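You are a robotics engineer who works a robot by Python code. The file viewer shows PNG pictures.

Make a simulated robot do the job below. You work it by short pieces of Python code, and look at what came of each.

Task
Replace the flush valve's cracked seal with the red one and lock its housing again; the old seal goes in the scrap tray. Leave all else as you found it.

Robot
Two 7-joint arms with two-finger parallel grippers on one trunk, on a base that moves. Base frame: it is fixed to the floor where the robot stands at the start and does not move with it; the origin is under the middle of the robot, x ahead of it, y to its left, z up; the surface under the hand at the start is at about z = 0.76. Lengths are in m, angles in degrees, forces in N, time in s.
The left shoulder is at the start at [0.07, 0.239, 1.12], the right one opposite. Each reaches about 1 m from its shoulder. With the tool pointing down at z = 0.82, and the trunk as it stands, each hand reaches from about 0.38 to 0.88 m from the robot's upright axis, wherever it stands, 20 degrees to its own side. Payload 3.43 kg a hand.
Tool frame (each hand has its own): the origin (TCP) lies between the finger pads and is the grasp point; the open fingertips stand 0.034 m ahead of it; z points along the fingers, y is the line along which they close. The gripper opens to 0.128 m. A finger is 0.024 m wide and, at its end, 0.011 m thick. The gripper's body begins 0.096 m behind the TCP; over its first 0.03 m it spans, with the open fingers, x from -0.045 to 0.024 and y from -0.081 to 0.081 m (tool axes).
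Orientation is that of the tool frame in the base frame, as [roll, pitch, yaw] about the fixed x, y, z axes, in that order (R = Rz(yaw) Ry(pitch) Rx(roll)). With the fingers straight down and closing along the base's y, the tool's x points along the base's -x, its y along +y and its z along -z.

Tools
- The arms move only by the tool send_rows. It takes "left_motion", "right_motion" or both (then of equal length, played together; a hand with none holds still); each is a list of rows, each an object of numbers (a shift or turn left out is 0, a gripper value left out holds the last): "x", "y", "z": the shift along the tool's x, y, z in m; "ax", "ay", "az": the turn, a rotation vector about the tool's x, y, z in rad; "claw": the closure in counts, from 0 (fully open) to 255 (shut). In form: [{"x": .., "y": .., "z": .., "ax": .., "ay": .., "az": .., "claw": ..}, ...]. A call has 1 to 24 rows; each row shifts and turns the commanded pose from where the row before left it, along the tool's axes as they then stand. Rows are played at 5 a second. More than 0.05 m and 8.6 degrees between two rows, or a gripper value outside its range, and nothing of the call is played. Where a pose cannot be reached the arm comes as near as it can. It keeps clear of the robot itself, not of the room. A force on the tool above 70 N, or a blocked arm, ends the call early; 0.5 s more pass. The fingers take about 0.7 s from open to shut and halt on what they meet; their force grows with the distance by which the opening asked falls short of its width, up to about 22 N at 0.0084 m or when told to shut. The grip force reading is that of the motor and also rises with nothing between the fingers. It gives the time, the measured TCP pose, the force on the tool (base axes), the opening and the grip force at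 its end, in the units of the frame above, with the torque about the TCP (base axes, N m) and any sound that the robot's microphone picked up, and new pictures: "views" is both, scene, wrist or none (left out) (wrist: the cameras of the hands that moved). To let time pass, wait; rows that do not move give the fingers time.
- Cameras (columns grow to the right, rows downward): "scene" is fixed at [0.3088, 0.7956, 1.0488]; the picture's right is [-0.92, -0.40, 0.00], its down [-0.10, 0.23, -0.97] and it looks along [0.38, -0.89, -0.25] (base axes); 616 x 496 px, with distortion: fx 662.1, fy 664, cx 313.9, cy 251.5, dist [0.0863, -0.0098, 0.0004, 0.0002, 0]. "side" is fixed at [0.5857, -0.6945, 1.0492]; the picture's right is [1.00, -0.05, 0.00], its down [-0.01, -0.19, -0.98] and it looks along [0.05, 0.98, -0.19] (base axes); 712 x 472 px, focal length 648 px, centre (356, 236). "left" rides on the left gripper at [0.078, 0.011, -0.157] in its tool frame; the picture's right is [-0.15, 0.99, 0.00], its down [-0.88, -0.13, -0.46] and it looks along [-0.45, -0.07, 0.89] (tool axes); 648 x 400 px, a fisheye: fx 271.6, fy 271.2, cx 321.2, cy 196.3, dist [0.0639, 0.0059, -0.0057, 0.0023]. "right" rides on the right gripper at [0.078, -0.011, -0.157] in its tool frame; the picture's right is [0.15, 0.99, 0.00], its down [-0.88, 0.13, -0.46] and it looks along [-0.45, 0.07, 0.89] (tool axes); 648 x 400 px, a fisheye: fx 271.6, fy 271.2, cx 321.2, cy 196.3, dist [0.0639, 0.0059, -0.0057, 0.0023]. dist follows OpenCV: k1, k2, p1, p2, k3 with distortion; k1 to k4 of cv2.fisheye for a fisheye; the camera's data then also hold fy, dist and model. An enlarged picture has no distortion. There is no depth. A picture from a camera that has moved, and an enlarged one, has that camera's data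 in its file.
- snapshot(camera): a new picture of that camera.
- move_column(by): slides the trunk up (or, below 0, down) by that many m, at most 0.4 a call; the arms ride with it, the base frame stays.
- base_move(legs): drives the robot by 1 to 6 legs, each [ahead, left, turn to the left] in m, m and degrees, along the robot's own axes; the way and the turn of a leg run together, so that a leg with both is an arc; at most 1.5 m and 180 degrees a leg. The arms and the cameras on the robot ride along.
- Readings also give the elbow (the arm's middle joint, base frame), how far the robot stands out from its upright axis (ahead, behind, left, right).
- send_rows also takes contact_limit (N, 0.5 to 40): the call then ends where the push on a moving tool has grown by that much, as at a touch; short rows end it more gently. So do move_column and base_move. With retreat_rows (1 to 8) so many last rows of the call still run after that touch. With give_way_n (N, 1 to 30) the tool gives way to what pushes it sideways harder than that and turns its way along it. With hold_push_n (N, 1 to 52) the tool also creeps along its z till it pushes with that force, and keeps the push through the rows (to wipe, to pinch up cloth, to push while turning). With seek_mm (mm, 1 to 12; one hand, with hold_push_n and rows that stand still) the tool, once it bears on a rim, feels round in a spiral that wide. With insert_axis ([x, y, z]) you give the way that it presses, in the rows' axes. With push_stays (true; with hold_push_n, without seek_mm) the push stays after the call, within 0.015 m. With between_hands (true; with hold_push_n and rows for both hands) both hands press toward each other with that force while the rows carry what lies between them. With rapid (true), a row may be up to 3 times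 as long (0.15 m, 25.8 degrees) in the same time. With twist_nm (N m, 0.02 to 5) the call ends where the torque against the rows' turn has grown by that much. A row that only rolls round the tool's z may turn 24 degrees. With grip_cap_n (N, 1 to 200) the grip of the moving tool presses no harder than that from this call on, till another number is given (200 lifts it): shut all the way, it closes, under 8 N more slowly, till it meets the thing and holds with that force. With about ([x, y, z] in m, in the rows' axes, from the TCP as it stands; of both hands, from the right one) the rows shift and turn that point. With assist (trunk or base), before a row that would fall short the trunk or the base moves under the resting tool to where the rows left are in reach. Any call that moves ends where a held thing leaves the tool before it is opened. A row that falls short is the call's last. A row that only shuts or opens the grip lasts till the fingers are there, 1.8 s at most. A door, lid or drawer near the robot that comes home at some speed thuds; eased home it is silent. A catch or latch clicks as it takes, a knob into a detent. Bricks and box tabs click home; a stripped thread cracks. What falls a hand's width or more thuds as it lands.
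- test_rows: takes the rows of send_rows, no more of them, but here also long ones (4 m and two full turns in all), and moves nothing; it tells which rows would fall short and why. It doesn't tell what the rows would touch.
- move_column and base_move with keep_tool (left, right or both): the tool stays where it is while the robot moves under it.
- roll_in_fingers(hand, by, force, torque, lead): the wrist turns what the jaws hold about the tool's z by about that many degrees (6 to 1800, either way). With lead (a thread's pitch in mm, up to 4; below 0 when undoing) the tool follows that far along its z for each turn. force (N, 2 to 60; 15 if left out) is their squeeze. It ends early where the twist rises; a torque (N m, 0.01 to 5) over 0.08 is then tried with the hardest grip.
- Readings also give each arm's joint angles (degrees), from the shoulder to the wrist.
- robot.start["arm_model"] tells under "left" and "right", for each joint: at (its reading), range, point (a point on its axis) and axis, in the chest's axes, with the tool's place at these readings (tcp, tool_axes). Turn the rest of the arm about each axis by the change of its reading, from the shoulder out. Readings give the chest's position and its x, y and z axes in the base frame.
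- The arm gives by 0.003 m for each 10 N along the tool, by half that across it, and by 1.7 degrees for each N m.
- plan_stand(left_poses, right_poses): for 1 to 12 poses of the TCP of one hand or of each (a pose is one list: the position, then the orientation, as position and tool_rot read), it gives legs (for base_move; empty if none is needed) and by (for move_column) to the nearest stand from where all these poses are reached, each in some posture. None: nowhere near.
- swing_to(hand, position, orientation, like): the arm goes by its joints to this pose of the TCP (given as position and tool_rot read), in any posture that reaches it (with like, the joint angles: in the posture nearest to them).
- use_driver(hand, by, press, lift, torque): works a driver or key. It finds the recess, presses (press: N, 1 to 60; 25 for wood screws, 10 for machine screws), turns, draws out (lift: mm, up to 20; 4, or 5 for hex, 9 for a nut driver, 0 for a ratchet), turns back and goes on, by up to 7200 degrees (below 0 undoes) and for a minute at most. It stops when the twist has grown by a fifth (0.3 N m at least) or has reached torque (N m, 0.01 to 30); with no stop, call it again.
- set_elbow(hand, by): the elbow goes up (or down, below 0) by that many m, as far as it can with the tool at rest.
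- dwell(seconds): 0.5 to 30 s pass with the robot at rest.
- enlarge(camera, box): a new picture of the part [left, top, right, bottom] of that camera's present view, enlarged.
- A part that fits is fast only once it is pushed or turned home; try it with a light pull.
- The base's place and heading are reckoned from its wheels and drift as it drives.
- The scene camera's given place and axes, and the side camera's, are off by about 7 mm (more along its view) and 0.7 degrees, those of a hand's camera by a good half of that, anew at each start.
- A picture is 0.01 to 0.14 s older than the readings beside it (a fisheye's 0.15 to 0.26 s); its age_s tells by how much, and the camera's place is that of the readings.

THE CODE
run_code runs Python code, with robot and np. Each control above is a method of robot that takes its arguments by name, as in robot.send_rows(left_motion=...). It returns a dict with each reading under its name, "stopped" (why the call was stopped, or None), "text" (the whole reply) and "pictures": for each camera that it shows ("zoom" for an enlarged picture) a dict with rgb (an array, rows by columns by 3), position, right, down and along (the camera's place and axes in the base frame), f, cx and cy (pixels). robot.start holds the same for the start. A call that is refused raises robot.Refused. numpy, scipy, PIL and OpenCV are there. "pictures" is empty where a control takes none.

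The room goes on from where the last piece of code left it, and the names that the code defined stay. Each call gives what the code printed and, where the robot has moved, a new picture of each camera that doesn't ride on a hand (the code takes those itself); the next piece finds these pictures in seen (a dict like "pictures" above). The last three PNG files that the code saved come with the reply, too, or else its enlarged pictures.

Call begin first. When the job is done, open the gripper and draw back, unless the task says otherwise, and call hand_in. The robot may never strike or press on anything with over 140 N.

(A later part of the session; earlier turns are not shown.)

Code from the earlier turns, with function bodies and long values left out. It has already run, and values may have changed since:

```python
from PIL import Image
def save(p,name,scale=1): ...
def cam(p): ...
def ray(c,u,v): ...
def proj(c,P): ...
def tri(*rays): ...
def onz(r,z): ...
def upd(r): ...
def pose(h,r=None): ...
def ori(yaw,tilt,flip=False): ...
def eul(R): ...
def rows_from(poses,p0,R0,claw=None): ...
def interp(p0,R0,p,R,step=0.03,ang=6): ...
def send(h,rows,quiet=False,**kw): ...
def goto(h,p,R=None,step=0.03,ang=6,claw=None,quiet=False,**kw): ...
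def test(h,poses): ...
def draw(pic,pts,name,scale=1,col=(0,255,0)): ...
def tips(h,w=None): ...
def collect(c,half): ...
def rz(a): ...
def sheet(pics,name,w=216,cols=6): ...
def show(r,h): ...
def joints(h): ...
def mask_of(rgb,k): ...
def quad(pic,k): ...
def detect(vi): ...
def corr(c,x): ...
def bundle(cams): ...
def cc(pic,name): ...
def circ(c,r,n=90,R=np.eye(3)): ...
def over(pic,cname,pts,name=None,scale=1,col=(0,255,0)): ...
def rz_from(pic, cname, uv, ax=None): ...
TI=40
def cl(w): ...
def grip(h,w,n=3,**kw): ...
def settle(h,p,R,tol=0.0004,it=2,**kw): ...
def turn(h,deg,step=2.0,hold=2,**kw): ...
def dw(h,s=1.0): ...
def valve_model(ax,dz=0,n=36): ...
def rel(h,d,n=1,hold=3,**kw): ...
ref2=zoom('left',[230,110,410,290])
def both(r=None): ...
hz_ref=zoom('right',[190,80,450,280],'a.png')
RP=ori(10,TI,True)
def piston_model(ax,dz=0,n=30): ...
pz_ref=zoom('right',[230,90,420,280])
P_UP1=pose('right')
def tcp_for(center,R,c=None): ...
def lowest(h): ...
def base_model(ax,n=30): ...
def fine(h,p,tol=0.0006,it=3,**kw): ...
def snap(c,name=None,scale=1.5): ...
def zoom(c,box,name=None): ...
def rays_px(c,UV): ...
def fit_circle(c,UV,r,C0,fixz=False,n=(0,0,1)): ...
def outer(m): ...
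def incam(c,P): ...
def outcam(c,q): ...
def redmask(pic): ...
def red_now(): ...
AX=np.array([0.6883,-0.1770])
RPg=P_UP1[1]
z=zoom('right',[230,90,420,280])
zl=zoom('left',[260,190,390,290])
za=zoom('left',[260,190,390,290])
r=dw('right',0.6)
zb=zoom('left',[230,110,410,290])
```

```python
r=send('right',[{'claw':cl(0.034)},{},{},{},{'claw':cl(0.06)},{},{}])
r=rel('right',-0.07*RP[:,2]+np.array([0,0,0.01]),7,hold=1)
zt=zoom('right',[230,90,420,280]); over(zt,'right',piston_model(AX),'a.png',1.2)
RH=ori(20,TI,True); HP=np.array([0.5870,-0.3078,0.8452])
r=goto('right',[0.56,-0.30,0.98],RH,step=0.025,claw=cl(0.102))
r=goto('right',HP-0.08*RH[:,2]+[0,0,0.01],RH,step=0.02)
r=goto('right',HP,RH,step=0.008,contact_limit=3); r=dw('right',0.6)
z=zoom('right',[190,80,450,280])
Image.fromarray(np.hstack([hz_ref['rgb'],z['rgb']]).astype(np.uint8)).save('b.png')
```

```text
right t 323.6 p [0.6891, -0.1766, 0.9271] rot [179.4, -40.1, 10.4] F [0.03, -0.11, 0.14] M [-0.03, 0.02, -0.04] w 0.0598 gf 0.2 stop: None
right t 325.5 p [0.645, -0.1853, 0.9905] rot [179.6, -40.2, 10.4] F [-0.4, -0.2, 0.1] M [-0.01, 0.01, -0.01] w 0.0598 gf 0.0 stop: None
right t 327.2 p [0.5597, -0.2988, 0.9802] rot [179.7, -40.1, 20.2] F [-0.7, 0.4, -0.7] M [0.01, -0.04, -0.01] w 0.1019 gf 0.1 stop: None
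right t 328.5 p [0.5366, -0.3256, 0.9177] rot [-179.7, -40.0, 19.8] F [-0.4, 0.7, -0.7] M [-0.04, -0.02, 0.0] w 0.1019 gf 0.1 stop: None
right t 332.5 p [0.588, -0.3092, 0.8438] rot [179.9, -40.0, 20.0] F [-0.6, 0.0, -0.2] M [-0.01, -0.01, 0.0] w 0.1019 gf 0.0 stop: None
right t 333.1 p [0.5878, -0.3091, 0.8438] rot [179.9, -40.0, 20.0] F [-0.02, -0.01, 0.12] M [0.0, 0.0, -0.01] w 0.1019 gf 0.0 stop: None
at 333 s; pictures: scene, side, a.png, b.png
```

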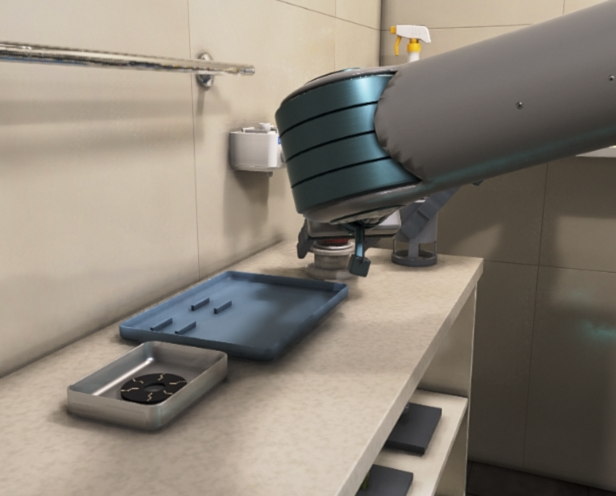

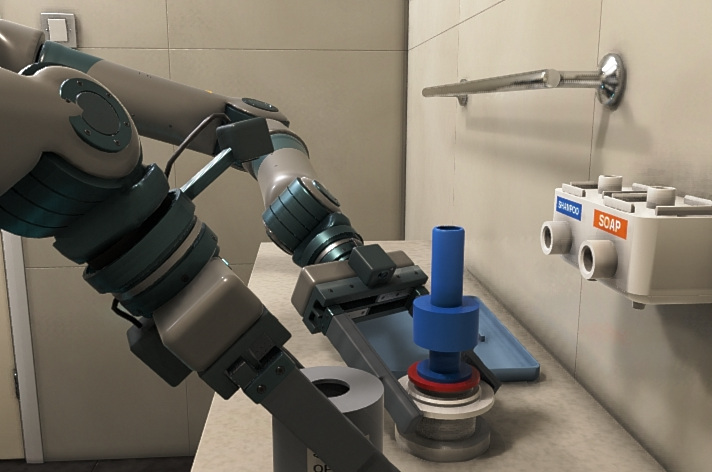

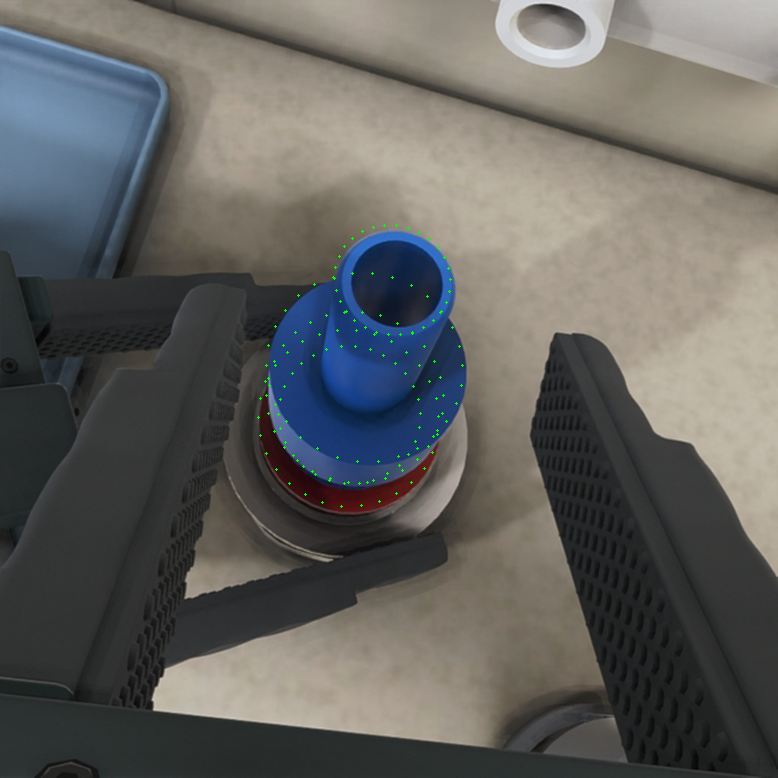

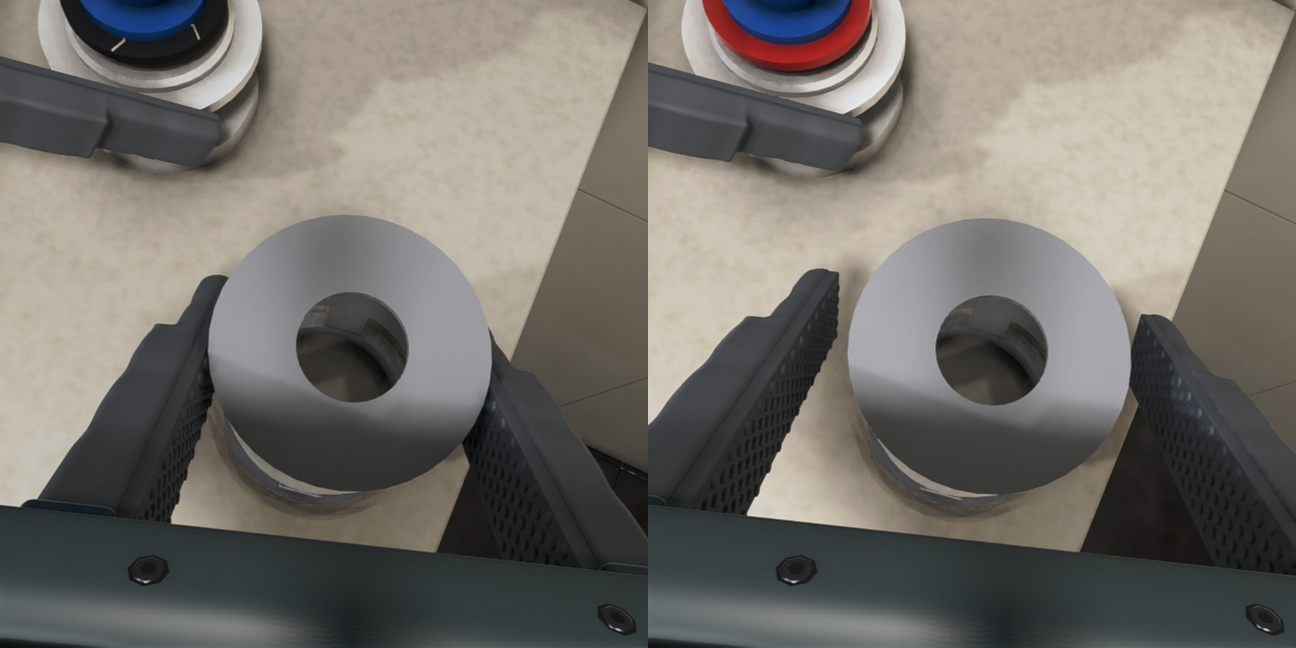

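```python
c=cc(z,'right'); d=onz(ray(c,343.5,350),0.872)-onz(ray(c,352,347),0.872); print(d*1000)
r=rel('right',[d[0],d[1],0],2)
r=grip('right',0.080)
r=send('right',[{'claw':255}]+[{}]*6,grip_cap_n=7)
r=send('right',[{'claw':255}]+[{}]*3,grip_cap_n=200)
r=rel('right',[0,0,0.02],6,hold=2)
z=zoom('right',[190,80,450,280])
Image.fromarray(np.hstack([hz_ref['rgb'],z['rgb']]).astype(np.uint8)).save('b.png')
r=goto('right',[0.587,-0.305,1.06],RH,step=0.025)
r=goto('right',[0.6885,-0.177,1.058],RH,step=0.02); r=dw('right',0.6)
zh=zoom('right',[260,130,410,260],'a.png')
zs_=zoom('side',[370,40,530,290]); 
p,R=pose('right')
over(zs_,'side',[circ([*AX,p[2]-0.0825],0.0395,40),circ([*AX,p[2]+0.028],0.0362,40),circ([*AX,0.95],0.013,20)],'c.png',1.8)
```

```text
[-1.6975  1.5597  0.    ]
right t 334.2 p [0.5863, -0.3067, 0.8438] rot [179.9, -40.0, 20.0] F [0.17, -0.25, 0.03] M [-0.01, 0.0, 0.02] w 0.1019 gf 0.1 stop: None
right t 335.4 p [0.5868, -0.3067, 0.8436] rot [-180.0, -40.0, 19.9] F [0.06, 0.17, -0.12] M [-0.01, 0.01, -0.01] w 0.0796 gf 0.0 stop: None
right t 337.8 p [0.5864, -0.3066, 0.844] rot [-179.8, -39.9, 19.8] F [0.02, -0.29, 0.37] M [-0.04, -0.05, 0.03] w 0.0719 gf 6.4 stop: None
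right t 338.7 p [0.5862, -0.3069, 0.844] rot [-179.7, -39.9, 19.8] F [0.44, 0.37, 0.77] M [-0.06, -0.01, -0.04] w 0.0714 gf 21.4 stop: None
right t 340.5 p [0.5858, -0.3066, 0.8625] rot [-179.8, -39.8, 19.9] F [0.53, -0.41, -0.79] M [0.01, 0.02, -0.01] w 0.0714 gf 21.9 stop: None
right t 342.5 p [0.5857, -0.3063, 1.0618] rot [179.8, -39.9, 20.0] F [-0.3, 1.6, -1.0] M [0.01, 0.01, 0.02] w 0.0714 gf 21.5 stop: None
right t 344.8 p [0.6897, -0.1752, 1.0574] rot [179.9, -40.1, 19.9] F [0.4, -0.5, -0.6] M [-0.01, 0.02, -0.03] w 0.0714 gf 22.1 stop: None
right t 345.4 p [0.6893, -0.1754, 1.0575] rot [179.8, -40.2, 20.0] F [0.24, -0.03, -0.76] M [-0.03, 0.0, -0.01] w 0.0714 gf 22.1 stop: None
at 345 s; pictures: scene, side, b.png, a.png, c.png
```

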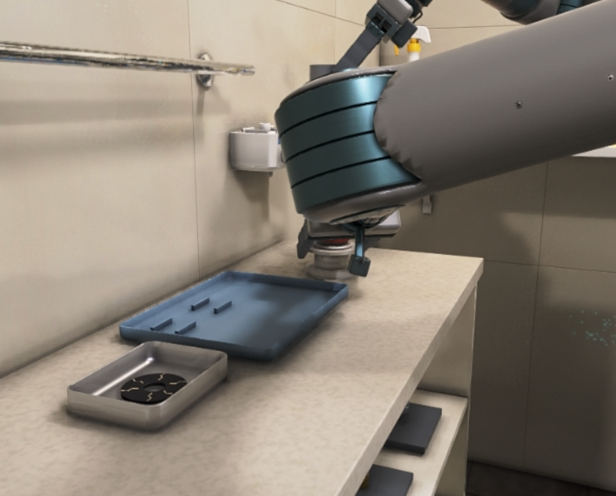

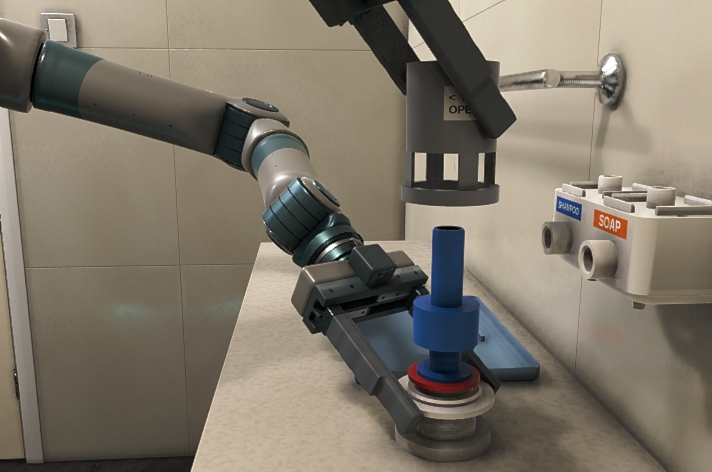

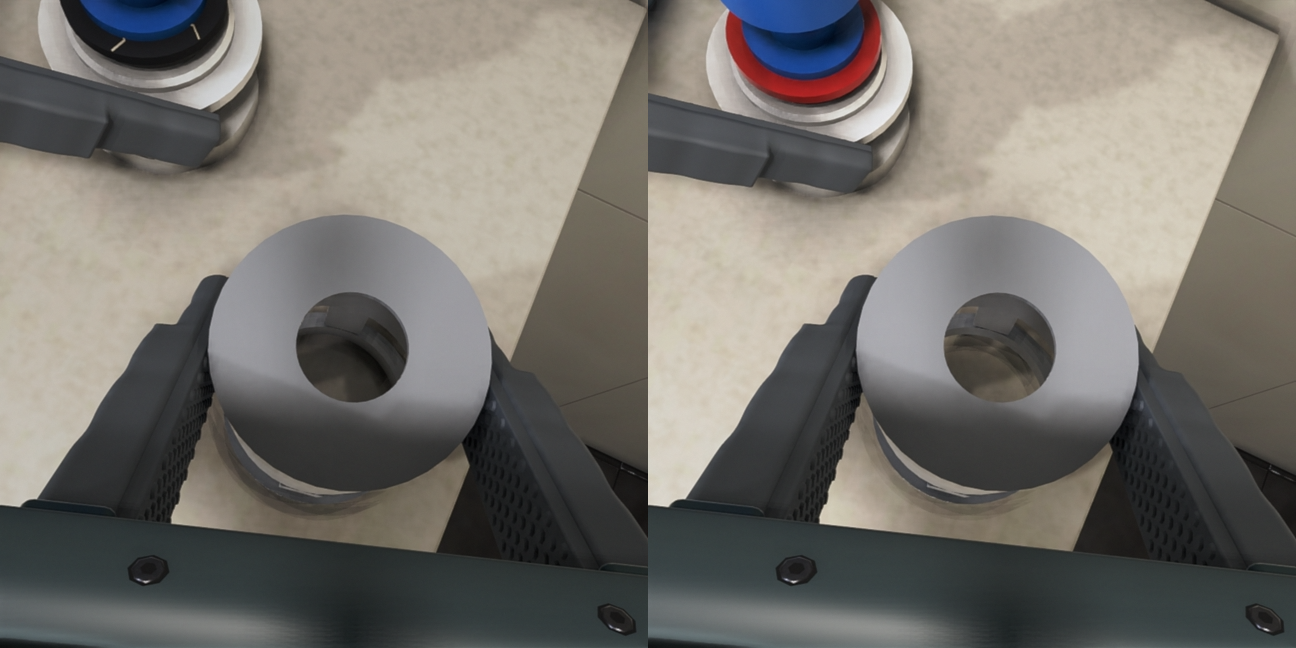

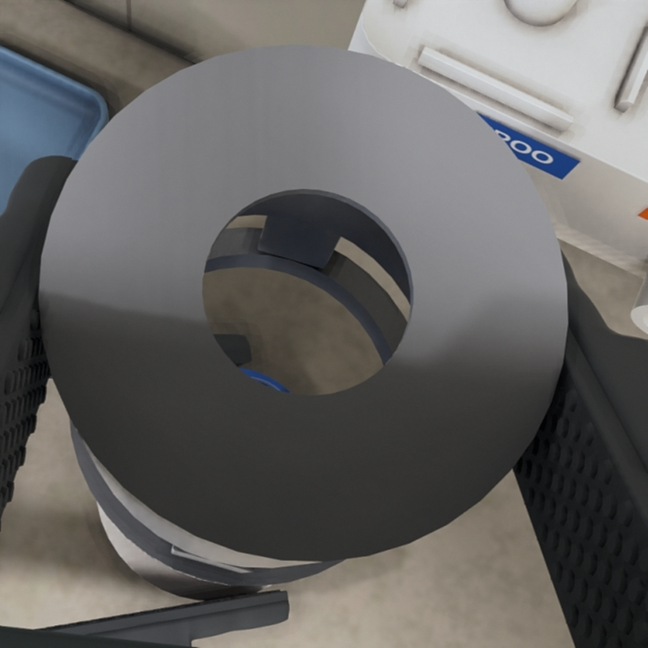

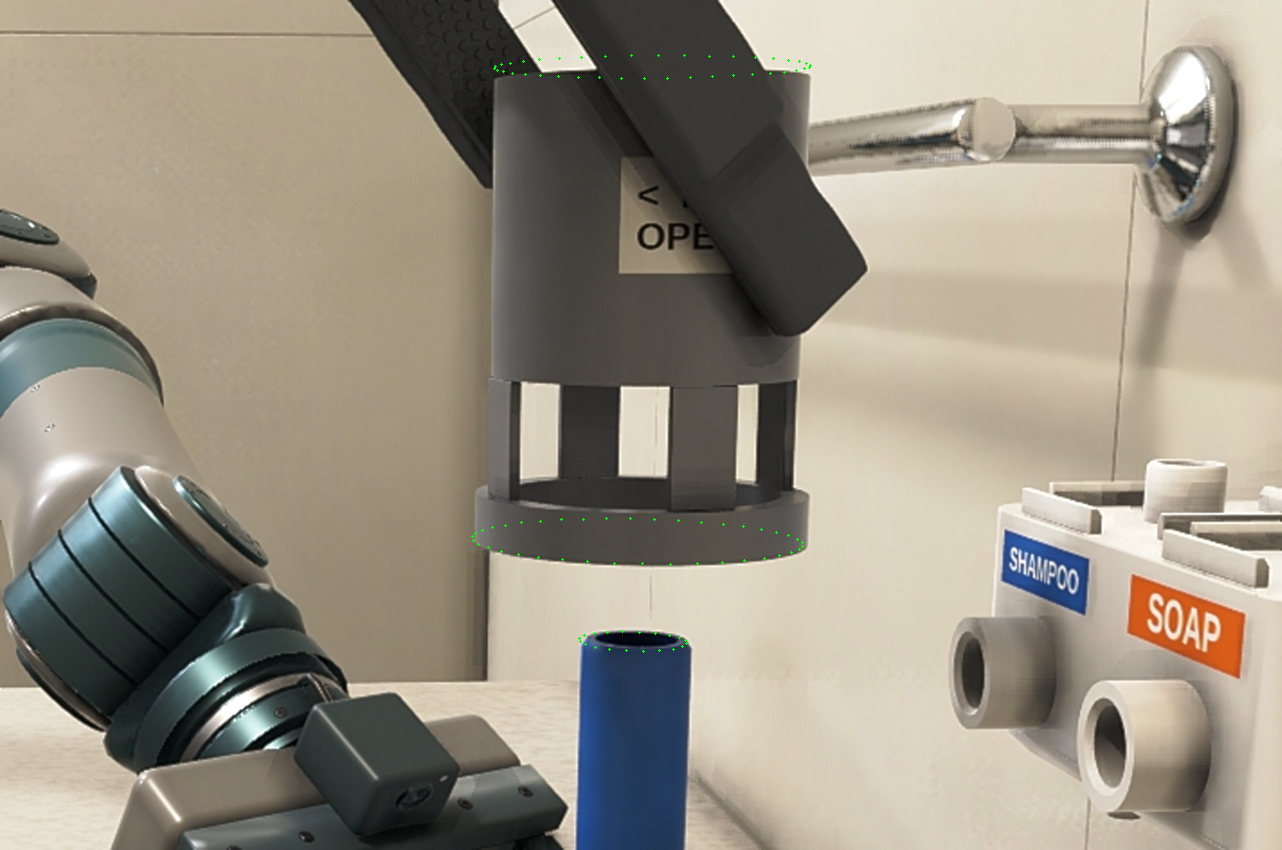

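```python
r=goto('right',[0.6885,-0.177,0.975],RH,step=0.005,contact_limit=2.5)
if not r['stopped']: r=goto('right',[0.6885,-0.177,0.932],RH,step=0.004,contact_limit=2.5)
r=dw('right',0.6); both()
zh=zoom('right',[290,165,370,245],'a.png')
zs_=zoom('side',[370,200,530,430],'b.png')
```

```text
right t 349.6 p [0.6895, -0.1776, 0.9746] rot [179.8, -40.2, 20.0] F [-0.3, -0.6, -0.8] M [0.03, 0.0, -0.02] w 0.0714 gf 21.2 stop: None
right t 352.3 p [0.6878, -0.1764, 0.9331] rot [180.0, -39.6, 20.4] F [-0.3, -0.1, -0.5] M [0.01, 0.03, -0.05] w 0.0714 gf 21.7 stop: None
right t 352.9 p [0.6877, -0.1763, 0.9332] rot [180.0, -39.6, 20.4] F [-0.03, 0.16, -0.74] M [-0.03, -0.03, 0.03] w 0.0714 gf 21.2 stop: None
   r [0.6877, -0.1763, 0.9332] [180.0, -39.6, 20.4] F [-0.03, 0.16, -0.74] M [-0.03, -0.03, 0.03] 0.0714
   l [0.6805, -0.1653, 0.8105] [-179.7, 60.0, 125.0] F [-0.02, 0.09, 1.13] M [0.03, 0.0, 0.05] 0.0859
at 353 s; pictures: scene, side, a.png, b.png
```

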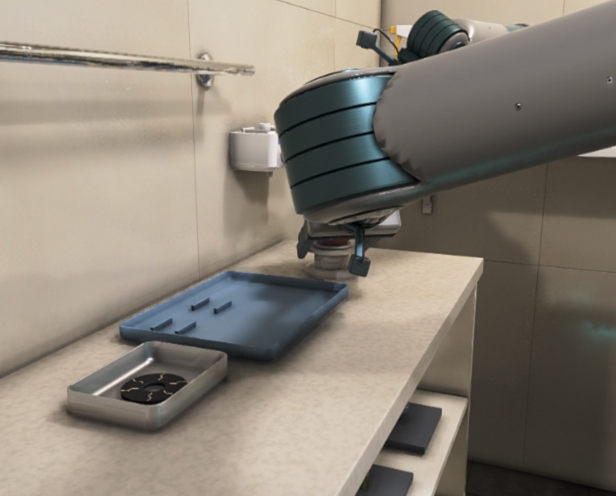

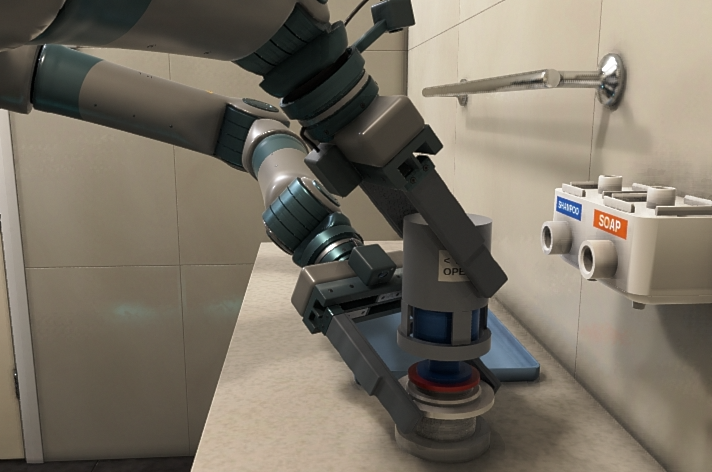

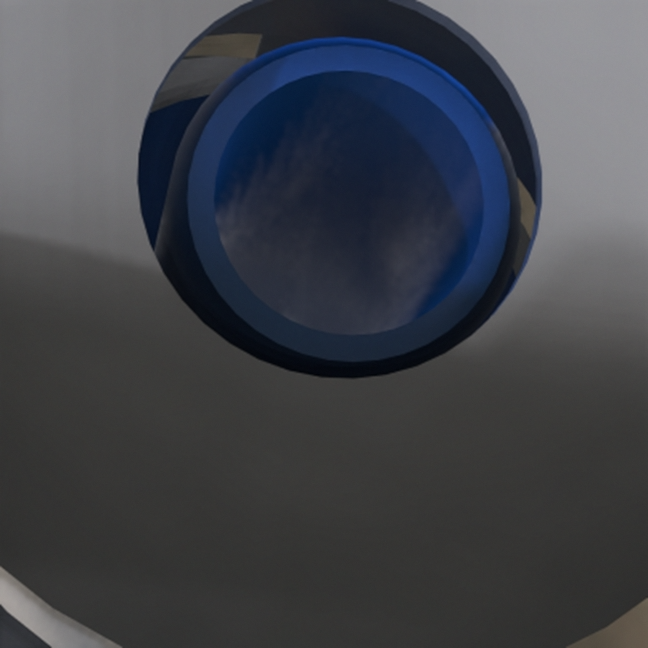

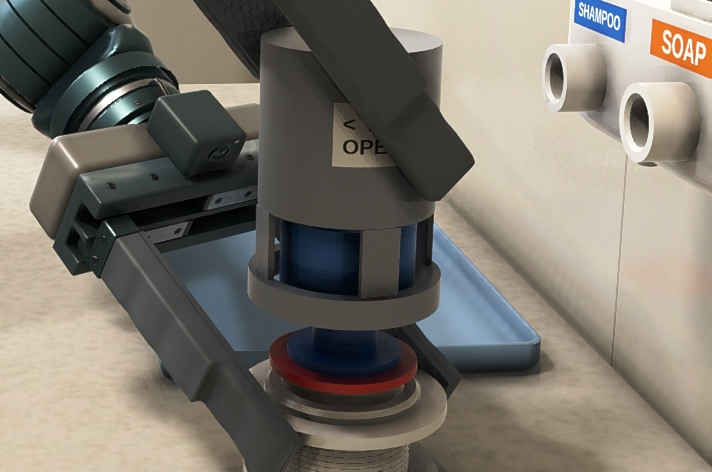

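```python
c=cc(zh,'right'); d=onz(ray(c,349,203),0.950)-onz(ray(c,340,183),0.9595); print(d*1000)
r=rel('right',[d[0],d[1],0],2,hold=1,quiet=True)
r=rel('right',[0,0,-0.016],14,hold=3,contact_limit=2.5); both()
zh=zoom('right',[280,150,380,250],'a.png')
zb=zoom('left',[230,110,410,290]); Image.fromarray(zb['rgb'][::-1,::-1].astype(np.uint8)).save('b.png')
zs_=zoom('side',[380,330,510,440],'c.png')
```

```text
[ 1.6827 -1.3129 -9.5   ]
right t 357.3 p [0.6902, -0.1775, 0.9154] rot [-180.0, -39.6, 20.4] F [0.09, -0.01, -0.49] M [-0.01, 0.03, -0.03] w 0.0714 gf 21.1 stop: None
   r [0.6902, -0.1775, 0.9154] [-180.0, -39.6, 20.4] F [0.09, -0.01, -0.49] M [-0.01, 0.03, -0.03] 0.0714
   l [0.6805, -0.1654, 0.8105] [-179.7, 60.0, 125.0] F [0.01, 0.04, 0.94] M [0.05, -0.02, 0.01] 0.0859
at 357 s; pictures: scene, side, a.png, b.png, c.png
```

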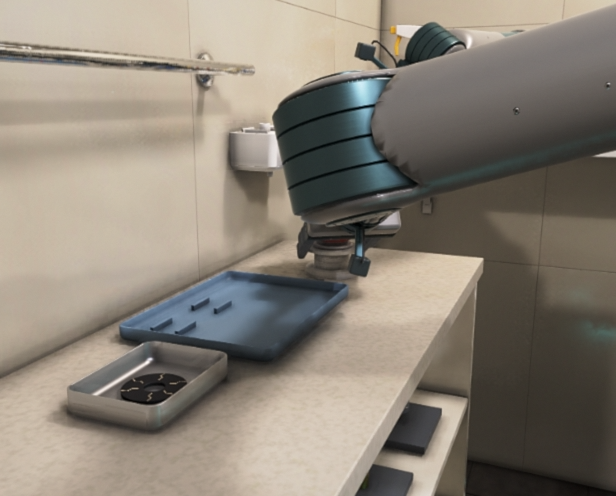

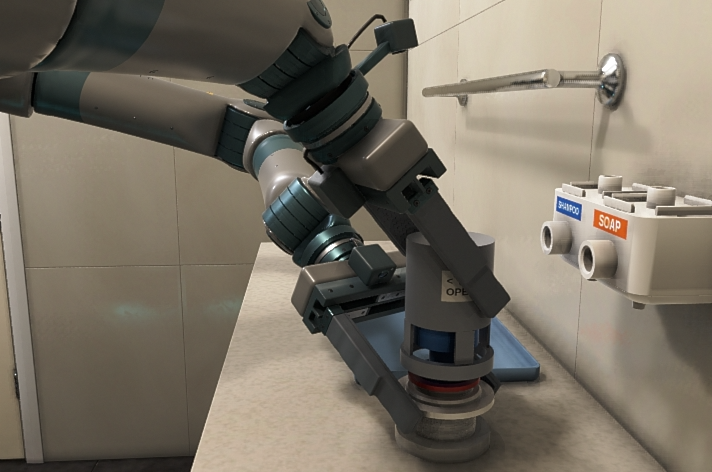

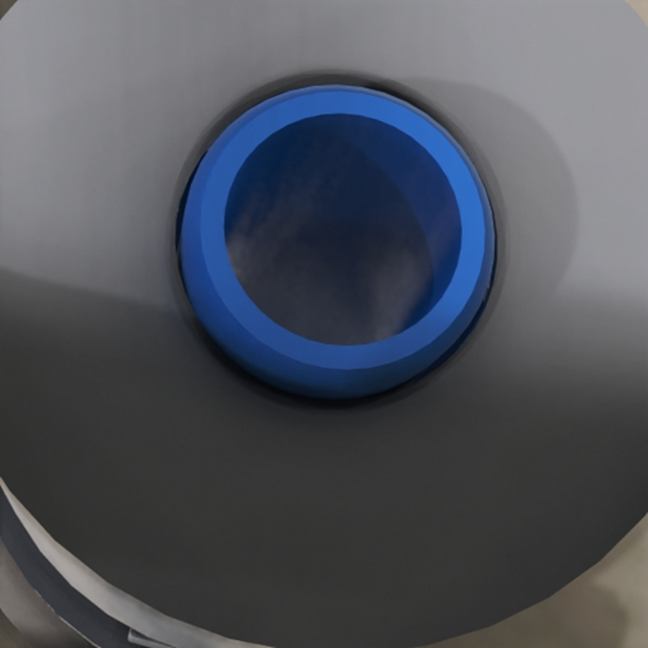

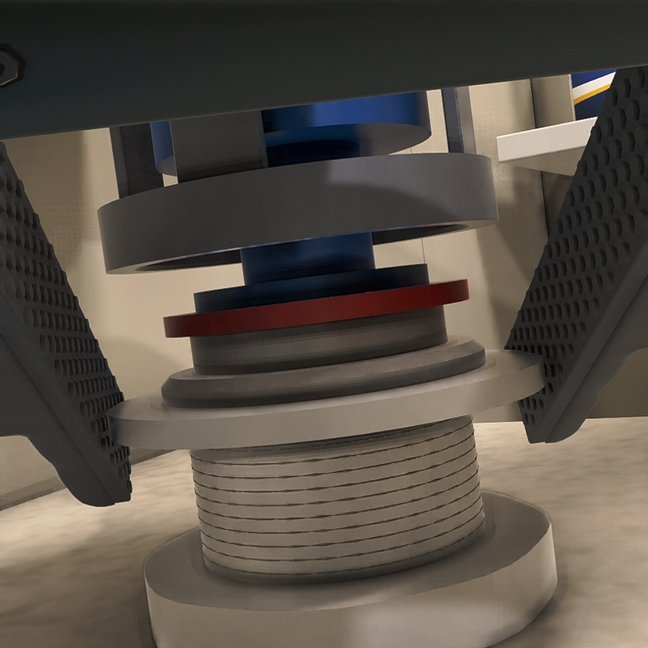

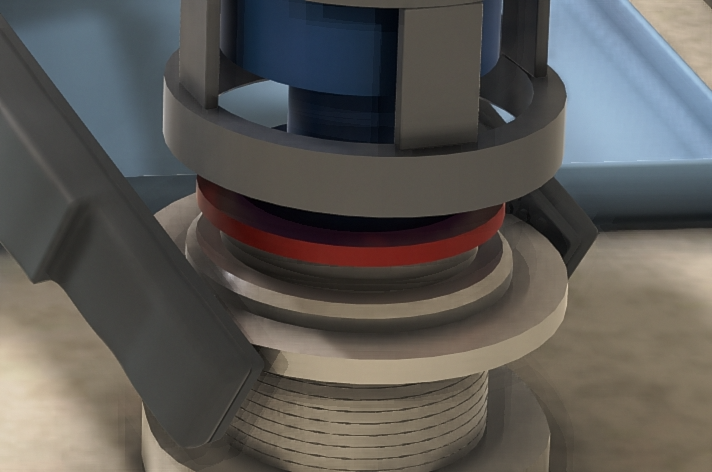

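```python
zq=zoom('side',[385,220,510,430]); p,R=pose('right')
AXb=np.array([0.6884,-0.1770])
zt_=p[2]+0.0265
over(zq,'side',[circ([*AXb,zt_],0.0362,60),circ([*AXb,zt_-0.069],0.0362,60),circ([*AXb,zt_-0.098],0.0395,60),circ([*AXb,zt_-0.110],0.0395,60),circ([*AXb,0.806],0.0438,60),circ([*AXb,0.95],0.013,20)],'a.png',2.2)
```

```text
at 357 s; pictures: a.png
```

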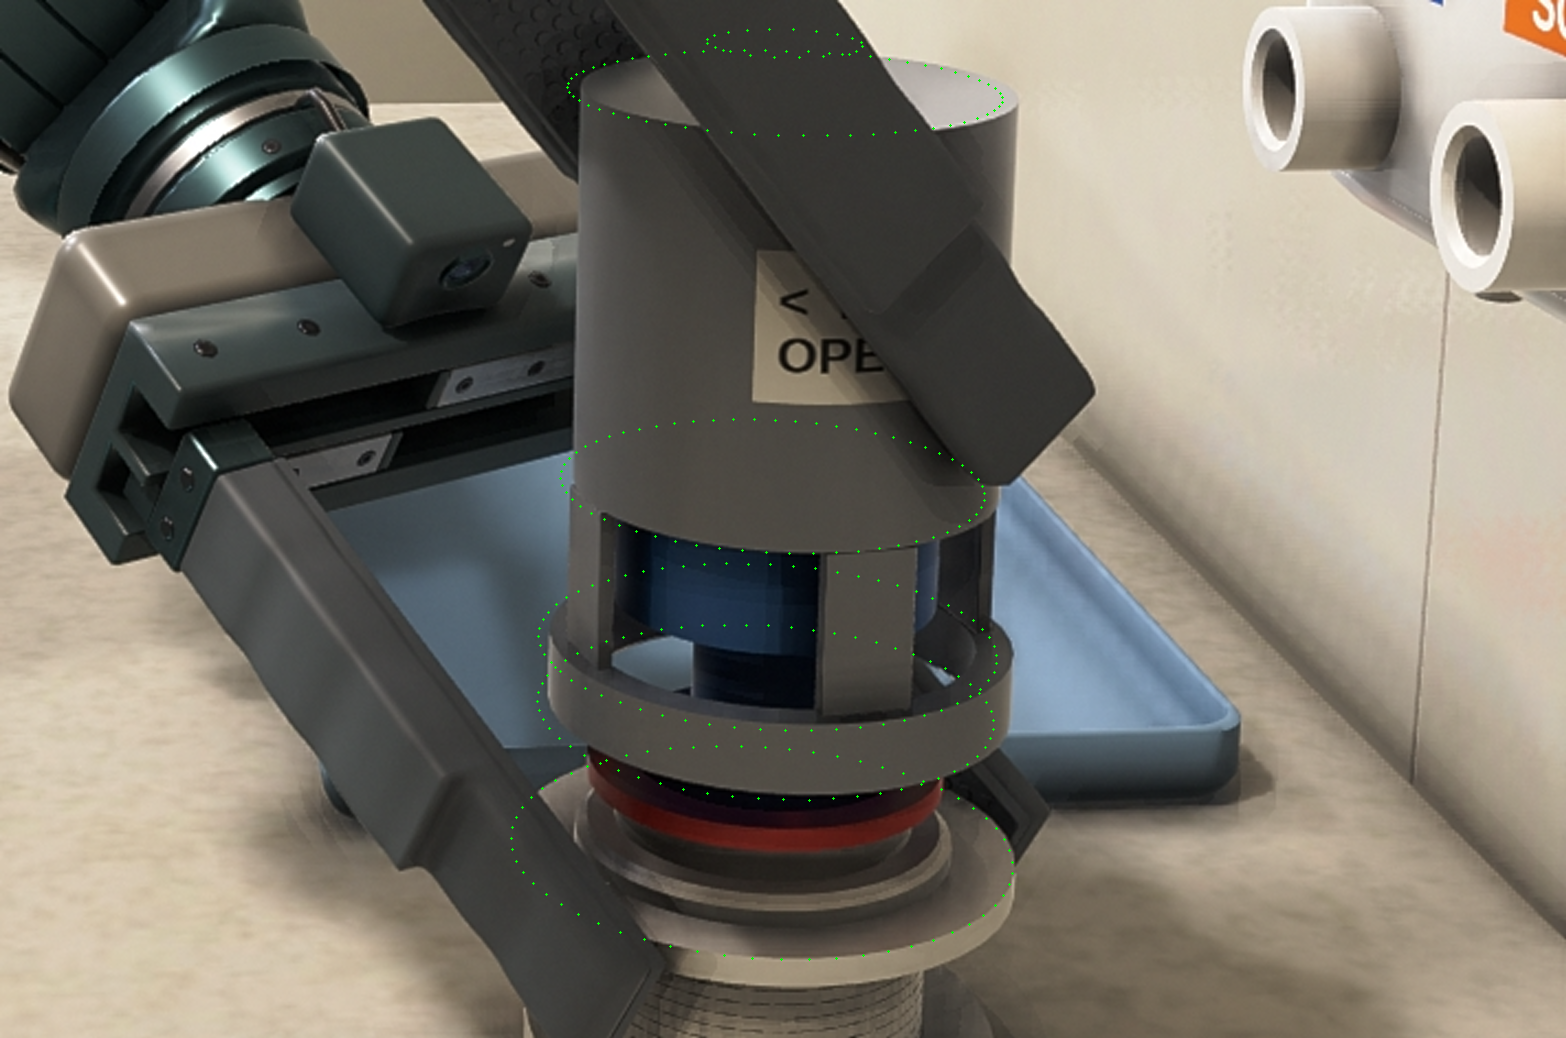

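```python
r=rel('right',[-0.0017,0.0004,0],2,hold=2,contact_limit=3)
r=rel('right',[0,0,-0.018],14,hold=3,contact_limit=2.5); both()
zb=zoom('left',[230,110,410,290]); Image.fromarray(zb['rgb'][::-1,::-1].astype(np.uint8)).save('b.png')
zq=zoom('side',[385,240,510,440]); p,R=pose('right'); zt_=p[2]+0.0265
over(zq,'side',[circ([*AXb,zt_],0.0362,60),circ([*AXb,zt_-0.069],0.0362,60),circ([*AXb,zt_-0.098],0.0395,60),circ([*AXb,0.806],0.0438,60),circ([*AXb,0.95],0.013,20)],'a.png',2.2)
```

```text
right t 358.3 p [0.6885, -0.1776, 0.9156] rot [180.0, -39.7, 20.3] F [0.05, -0.28, -0.8] M [-0.01, 0.02, 0.02] w 0.0714 gf 21.5 stop: None
right t 361.9 p [0.69, -0.1785, 0.8984] rot [179.9, -39.6, 20.3] F [-0.24, 0.32, -0.49] M [0.01, -0.02, -0.01] w 0.0714 gf 21.5 stop: None
   r [0.69, -0.1785, 0.8984] [179.9, -39.6, 20.3] F [-0.24, 0.32, -0.49] M [0.01, -0.02, -0.01] 0.0714
   l [0.6806, -0.1653, 0.8105] [-179.7, 60.0, 125.0] F [0.14, -0.24, 0.88] M [0.06, 0.02, -0.01] 0.0859
at 362 s; pictures: scene, side, b.png, a.png
```

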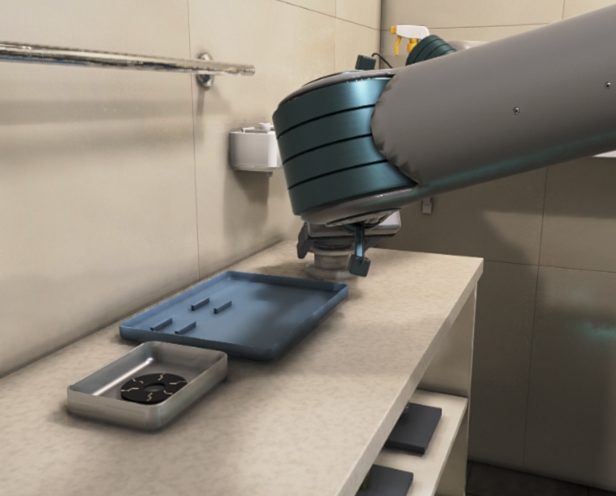

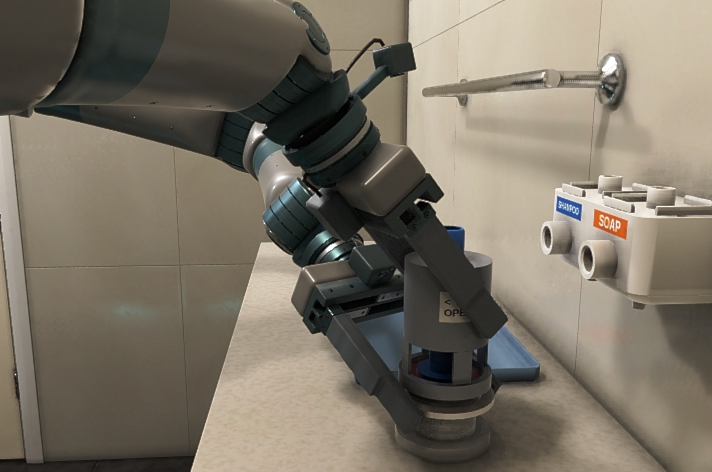

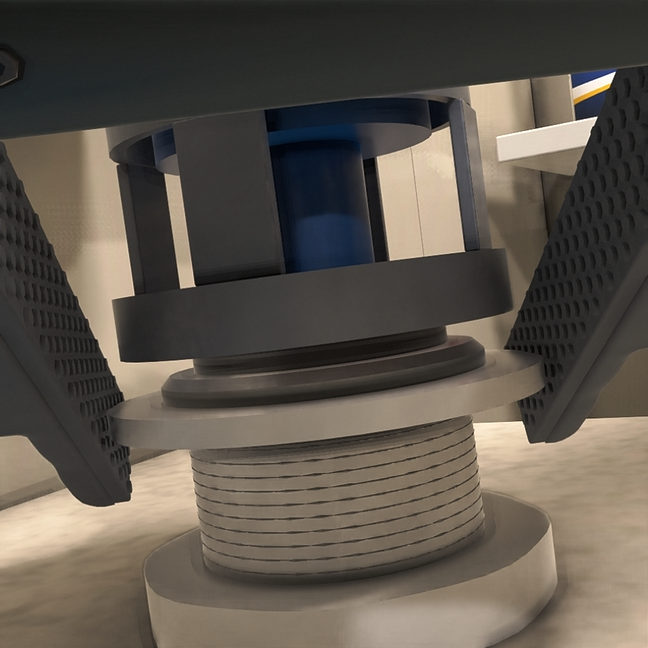

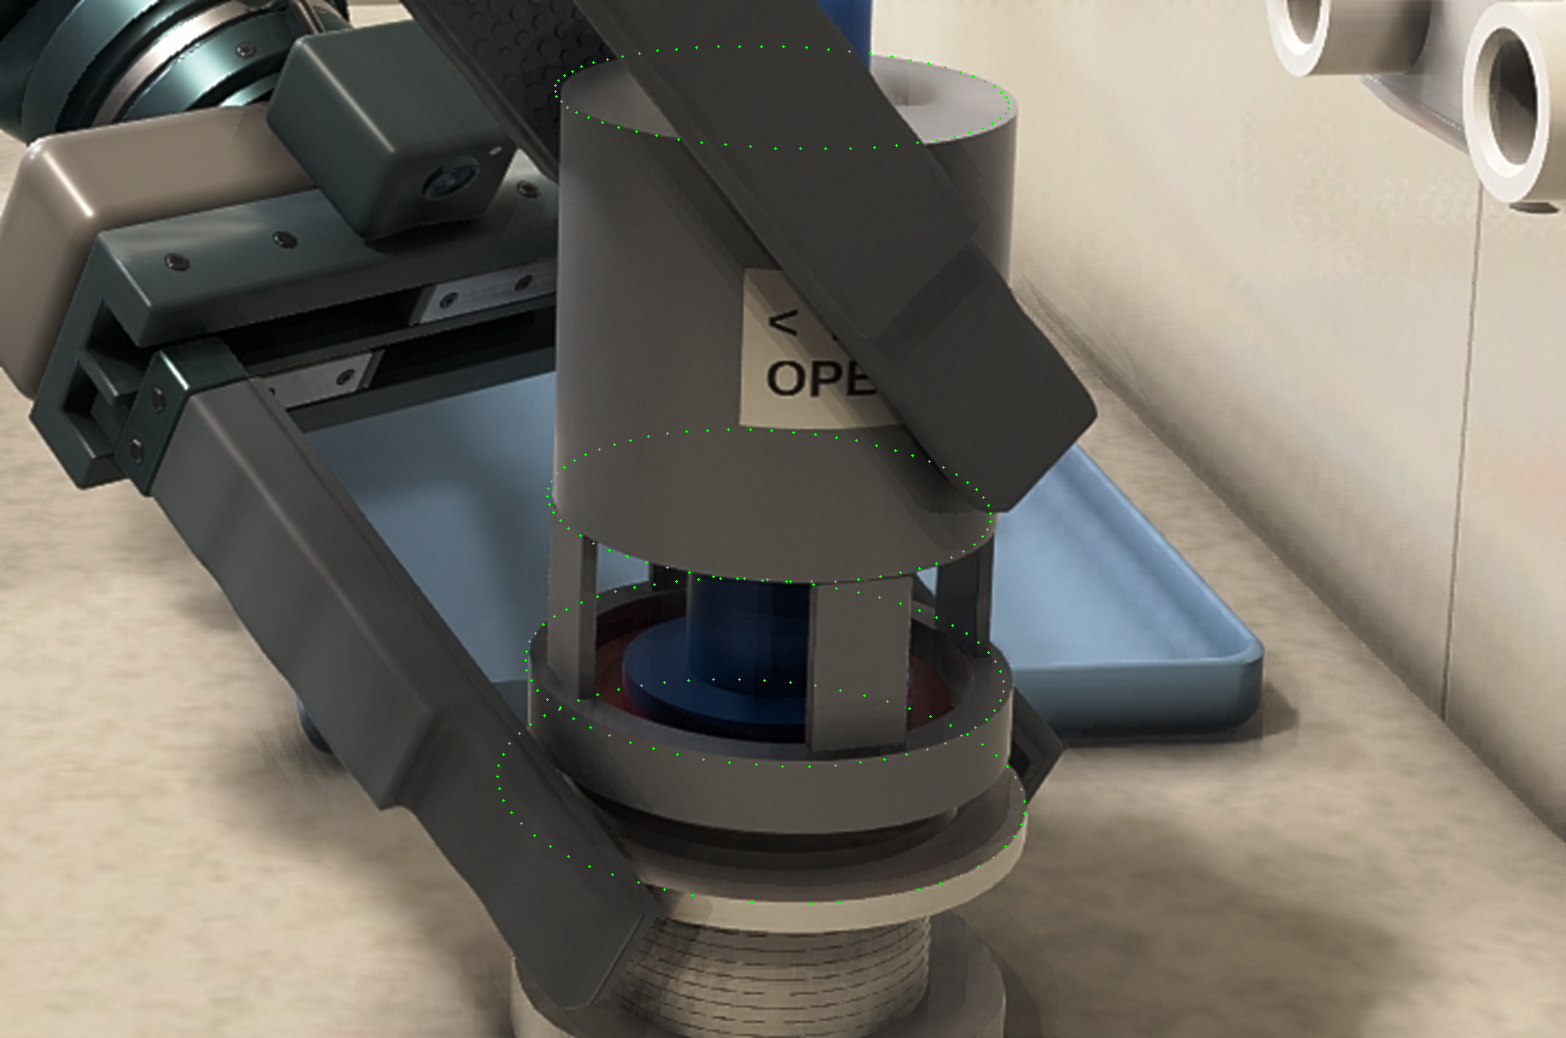

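```python
r=rel('right',[-0.0008,0.0001,0],1,hold=1,quiet=True)
r=rel('right',[0,0,-0.012],20,hold=2,contact_limit=4); r=dw('right',0.6); both()
zb=zoom('left',[230,110,410,290])
Image.fromarray(np.hstack([ref2['rgb'][::-1,::-1],zb['rgb'][::-1,::-1]]).astype(np.uint8)).save('a.png')
```

```text
right t 366.3 p [0.6869, -0.1776, 0.8907] rot [-179.8, -39.7, 20.3] F [1.0, 0.4, 0.5] M [0.12, -0.02, 0.0] w 0.0715 gf 21.5 stop: stopped in row 17 (right hand): the force on the tool changed by as much as was asked; the commanded pose now lies on the row's line, as far along as the tool got
   > stopped in row 17 (right hand): the force on the tool changed by as much as was asked; the commanded pose now lies on the row's line, as far along as the tool got
right t 366.9 p [0.6868, -0.1775, 0.8908] rot [-179.8, -39.7, 20.3] F [1.52, 0.68, 0.48] M [0.1, -0.11, 0.01] w 0.0715 gf 21.3 stop: None
   r [0.6868, -0.1775, 0.8908] [-179.8, -39.7, 20.3] F [1.52, 0.68, 0.48] M [0.1, -0.11, 0.01] 0.0715
   l [0.6802, -0.1656, 0.8105] [-179.8, 59.9, 124.9] F [-1.44, -0.71, 1.09] M [-0.02, 0.04, -0.02] 0.0859
at 367 s; pictures: scene, side, a.png
```

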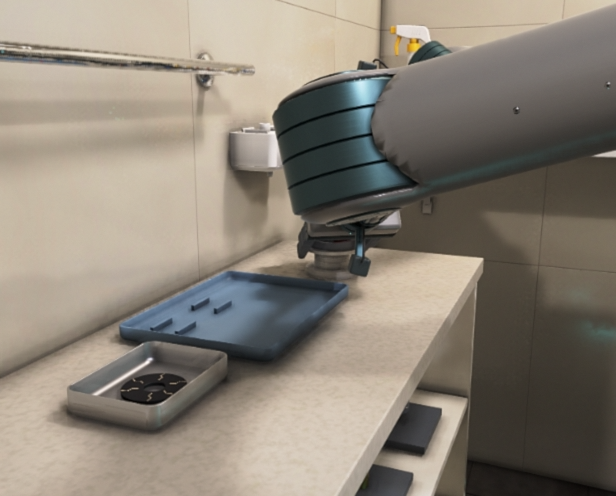

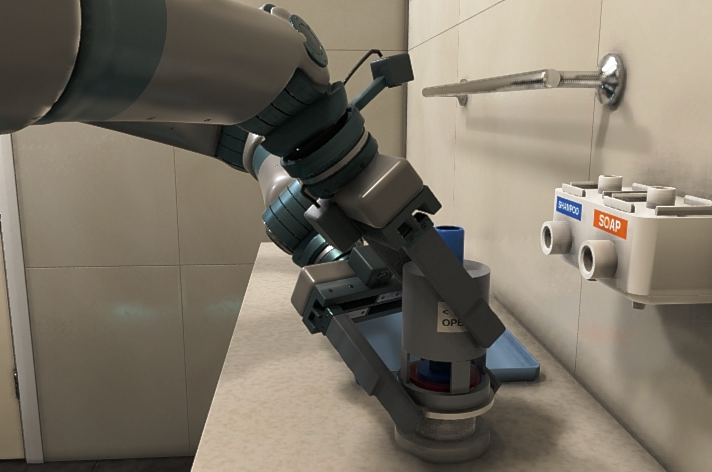

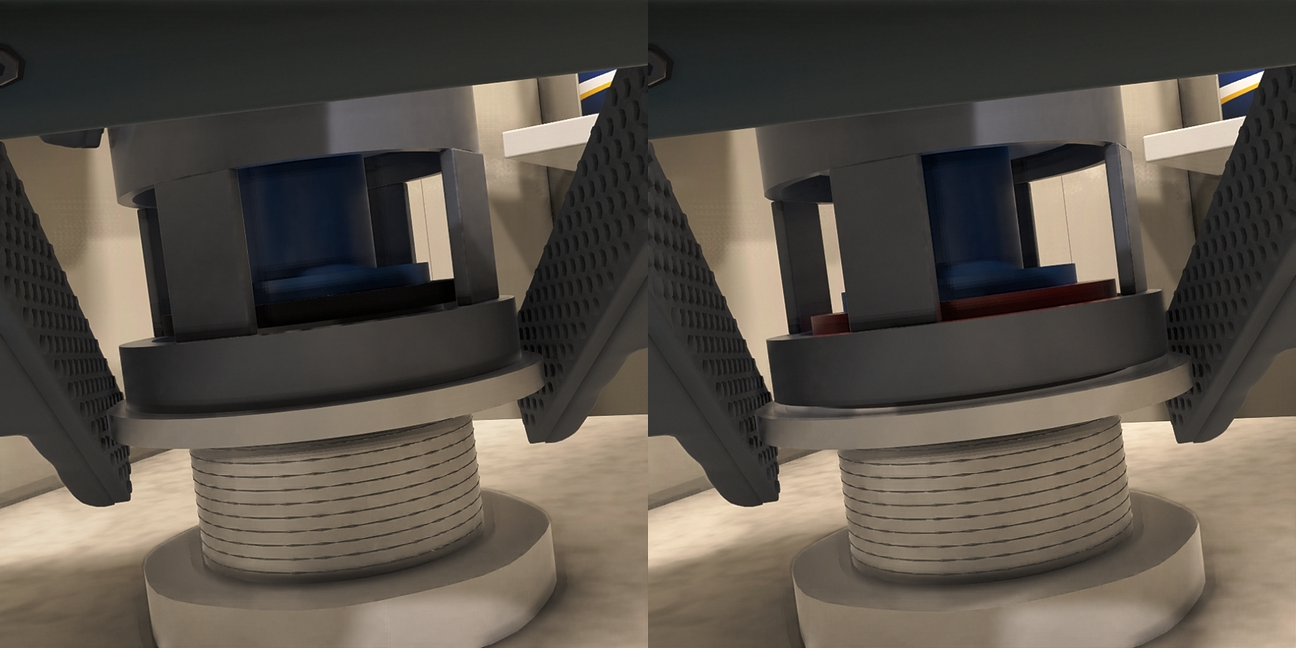

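```python
r=rel('right',[0.0004,0.0002,-0.001],2,hold=3); both()
YS=r['right_tool_rot'][2]
def screw(h,deg,dz=0.0,step=1.0,hold=2,**kw):
    p0,R0=pose(h); n=max(1,int(np.ceil(abs(deg)/step)))
    w=R0.T@np.array([0,0,np.radians(deg/n)]); v=R0.T@np.array([0,0,dz/n])
    return send(h,[dict(x=float(v[0]),y=float(v[1]),z=float(v[2]),ax=float(w[0]),ay=float(w[1]),az=float(w[2]))]*n+[{}]*hold,**kw)
for i in range(8):
    r=screw('right',-5,-0.00007,twist_nm=0.4)
    print('     turned',round(YS-r['right_tool_rot'][2],1),'L',r['left_force'],r['left_moment'])
    if r['stopped'] or abs(r['right_moment'][2])>0.4: break
zb=zoom('left',[230,110,410,290])
Image.fromarray(np.hstack([ref2['rgb'][::-1,::-1],zb['rgb'][::-1,::-1]]).astype(np.uint8)).save('a.png')
```

```text
right t 368.0 p [0.6889, -0.1775, 0.8918] rot [180.0, -39.7, 20.5] F [0.85, -1.38, 0.74] M [0.09, -0.1, -0.02] w 0.0715 gf 21.3 stop: None
   r [0.6889, -0.1775, 0.8918] [180.0, -39.7, 20.5] F [0.85, -1.38, 0.74] M [0.09, -0.1, -0.02] 0.0715
   l [0.6804, -0.1651, 0.8106] [-179.6, 60.1, 125.2] F [-1.23, 0.16, 0.68] M [-0.04, 0.05, 0.01] 0.0859
right t 369.5 p [0.6894, -0.1774, 0.8917] rot [-179.8, -39.5, 15.4] F [-1.42, -1.61, -0.25] M [-0.03, -0.02, 0.07] w 0.0715 gf 21.2 stop: None
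     turned 5.1 L [0.8, 2.3, 1.4] [-0.05, 0.05, -0.02]
right t 371.1 p [0.6894, -0.1775, 0.8917] rot [-179.9, -39.6, 10.2] F [-2.11, -0.97, 0.32] M [-0.05, -0.03, 0.02] w 0.0715 gf 21.0 stop: None
     turned 10.3 L [1.7, 0.9, 1.1] [-0.05, 0.1, -0.01]
right t 372.7 p [0.6891, -0.1776, 0.8915] rot [-179.7, -39.7, 5.4] F [-1.14, 0.19, -0.45] M [-0.01, -0.04, 0.07] w 0.0715 gf 21.3 stop: None
     turned 15.1 L [0.5, 1.4, 1.6] [0.08, 0.09, -0.01]
right t 374.2 p [0.6894, -0.1772, 0.8915] rot [-179.9, -39.5, 0.4] F [-1.79, -2.12, 0.0] M [0.01, -0.02, 0.06] w 0.0715 gf 21.4 stop: None
     turned 20.1 L [1.8, 0.5, 0.8] [-0.06, 0.02, -0.03]
right t 375.7 p [0.6891, -0.1773, 0.8914] rot [180.0, -39.7, -4.7] F [-0.16, -1.73, -0.04] M [-0.04, -0.09, 0.04] w 0.0715 gf 20.9 stop: None
     turned 25.2 L [0.7, 0.6, 1.6] [0.0, 0.03, -0.09]
right t 377.2 p [0.6881, -0.176, 0.8906] rot [-179.8, -39.8, -9.8] F [0.67, -0.81, 0.55] M [-0.04, 0.04, 0.03] w 0.0715 gf 21.0 stop: None
     turned 30.3 L [-0.3, -0.5, -0.1] [-0.01, -0.01, -0.03]
right t 378.7 p [0.6886, -0.1755, 0.8906] rot [-179.8, -39.6, -14.6] F [-1.05, -1.75, 0.62] M [-0.07, 0.02, 0.04] w 0.0715 gf 21.2 stop: None
     turned 35.1 L [0.6, 1.5, -0.8] [-0.01, -0.04, 0.0]
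right t 380.2 p [0.6883, -0.1759, 0.8905] rot [-179.8, -39.8, -19.9] F [-0.57, -0.47, 0.21] M [-0.04, -0.12, 0.03] w 0.0715 gf 21.6 stop: None
     turned 40.4 L [-0.8, 1.6, 0.2] [0.06, 0.17, -0.06]
at 380 s; pictures: scene, side, a.png
```

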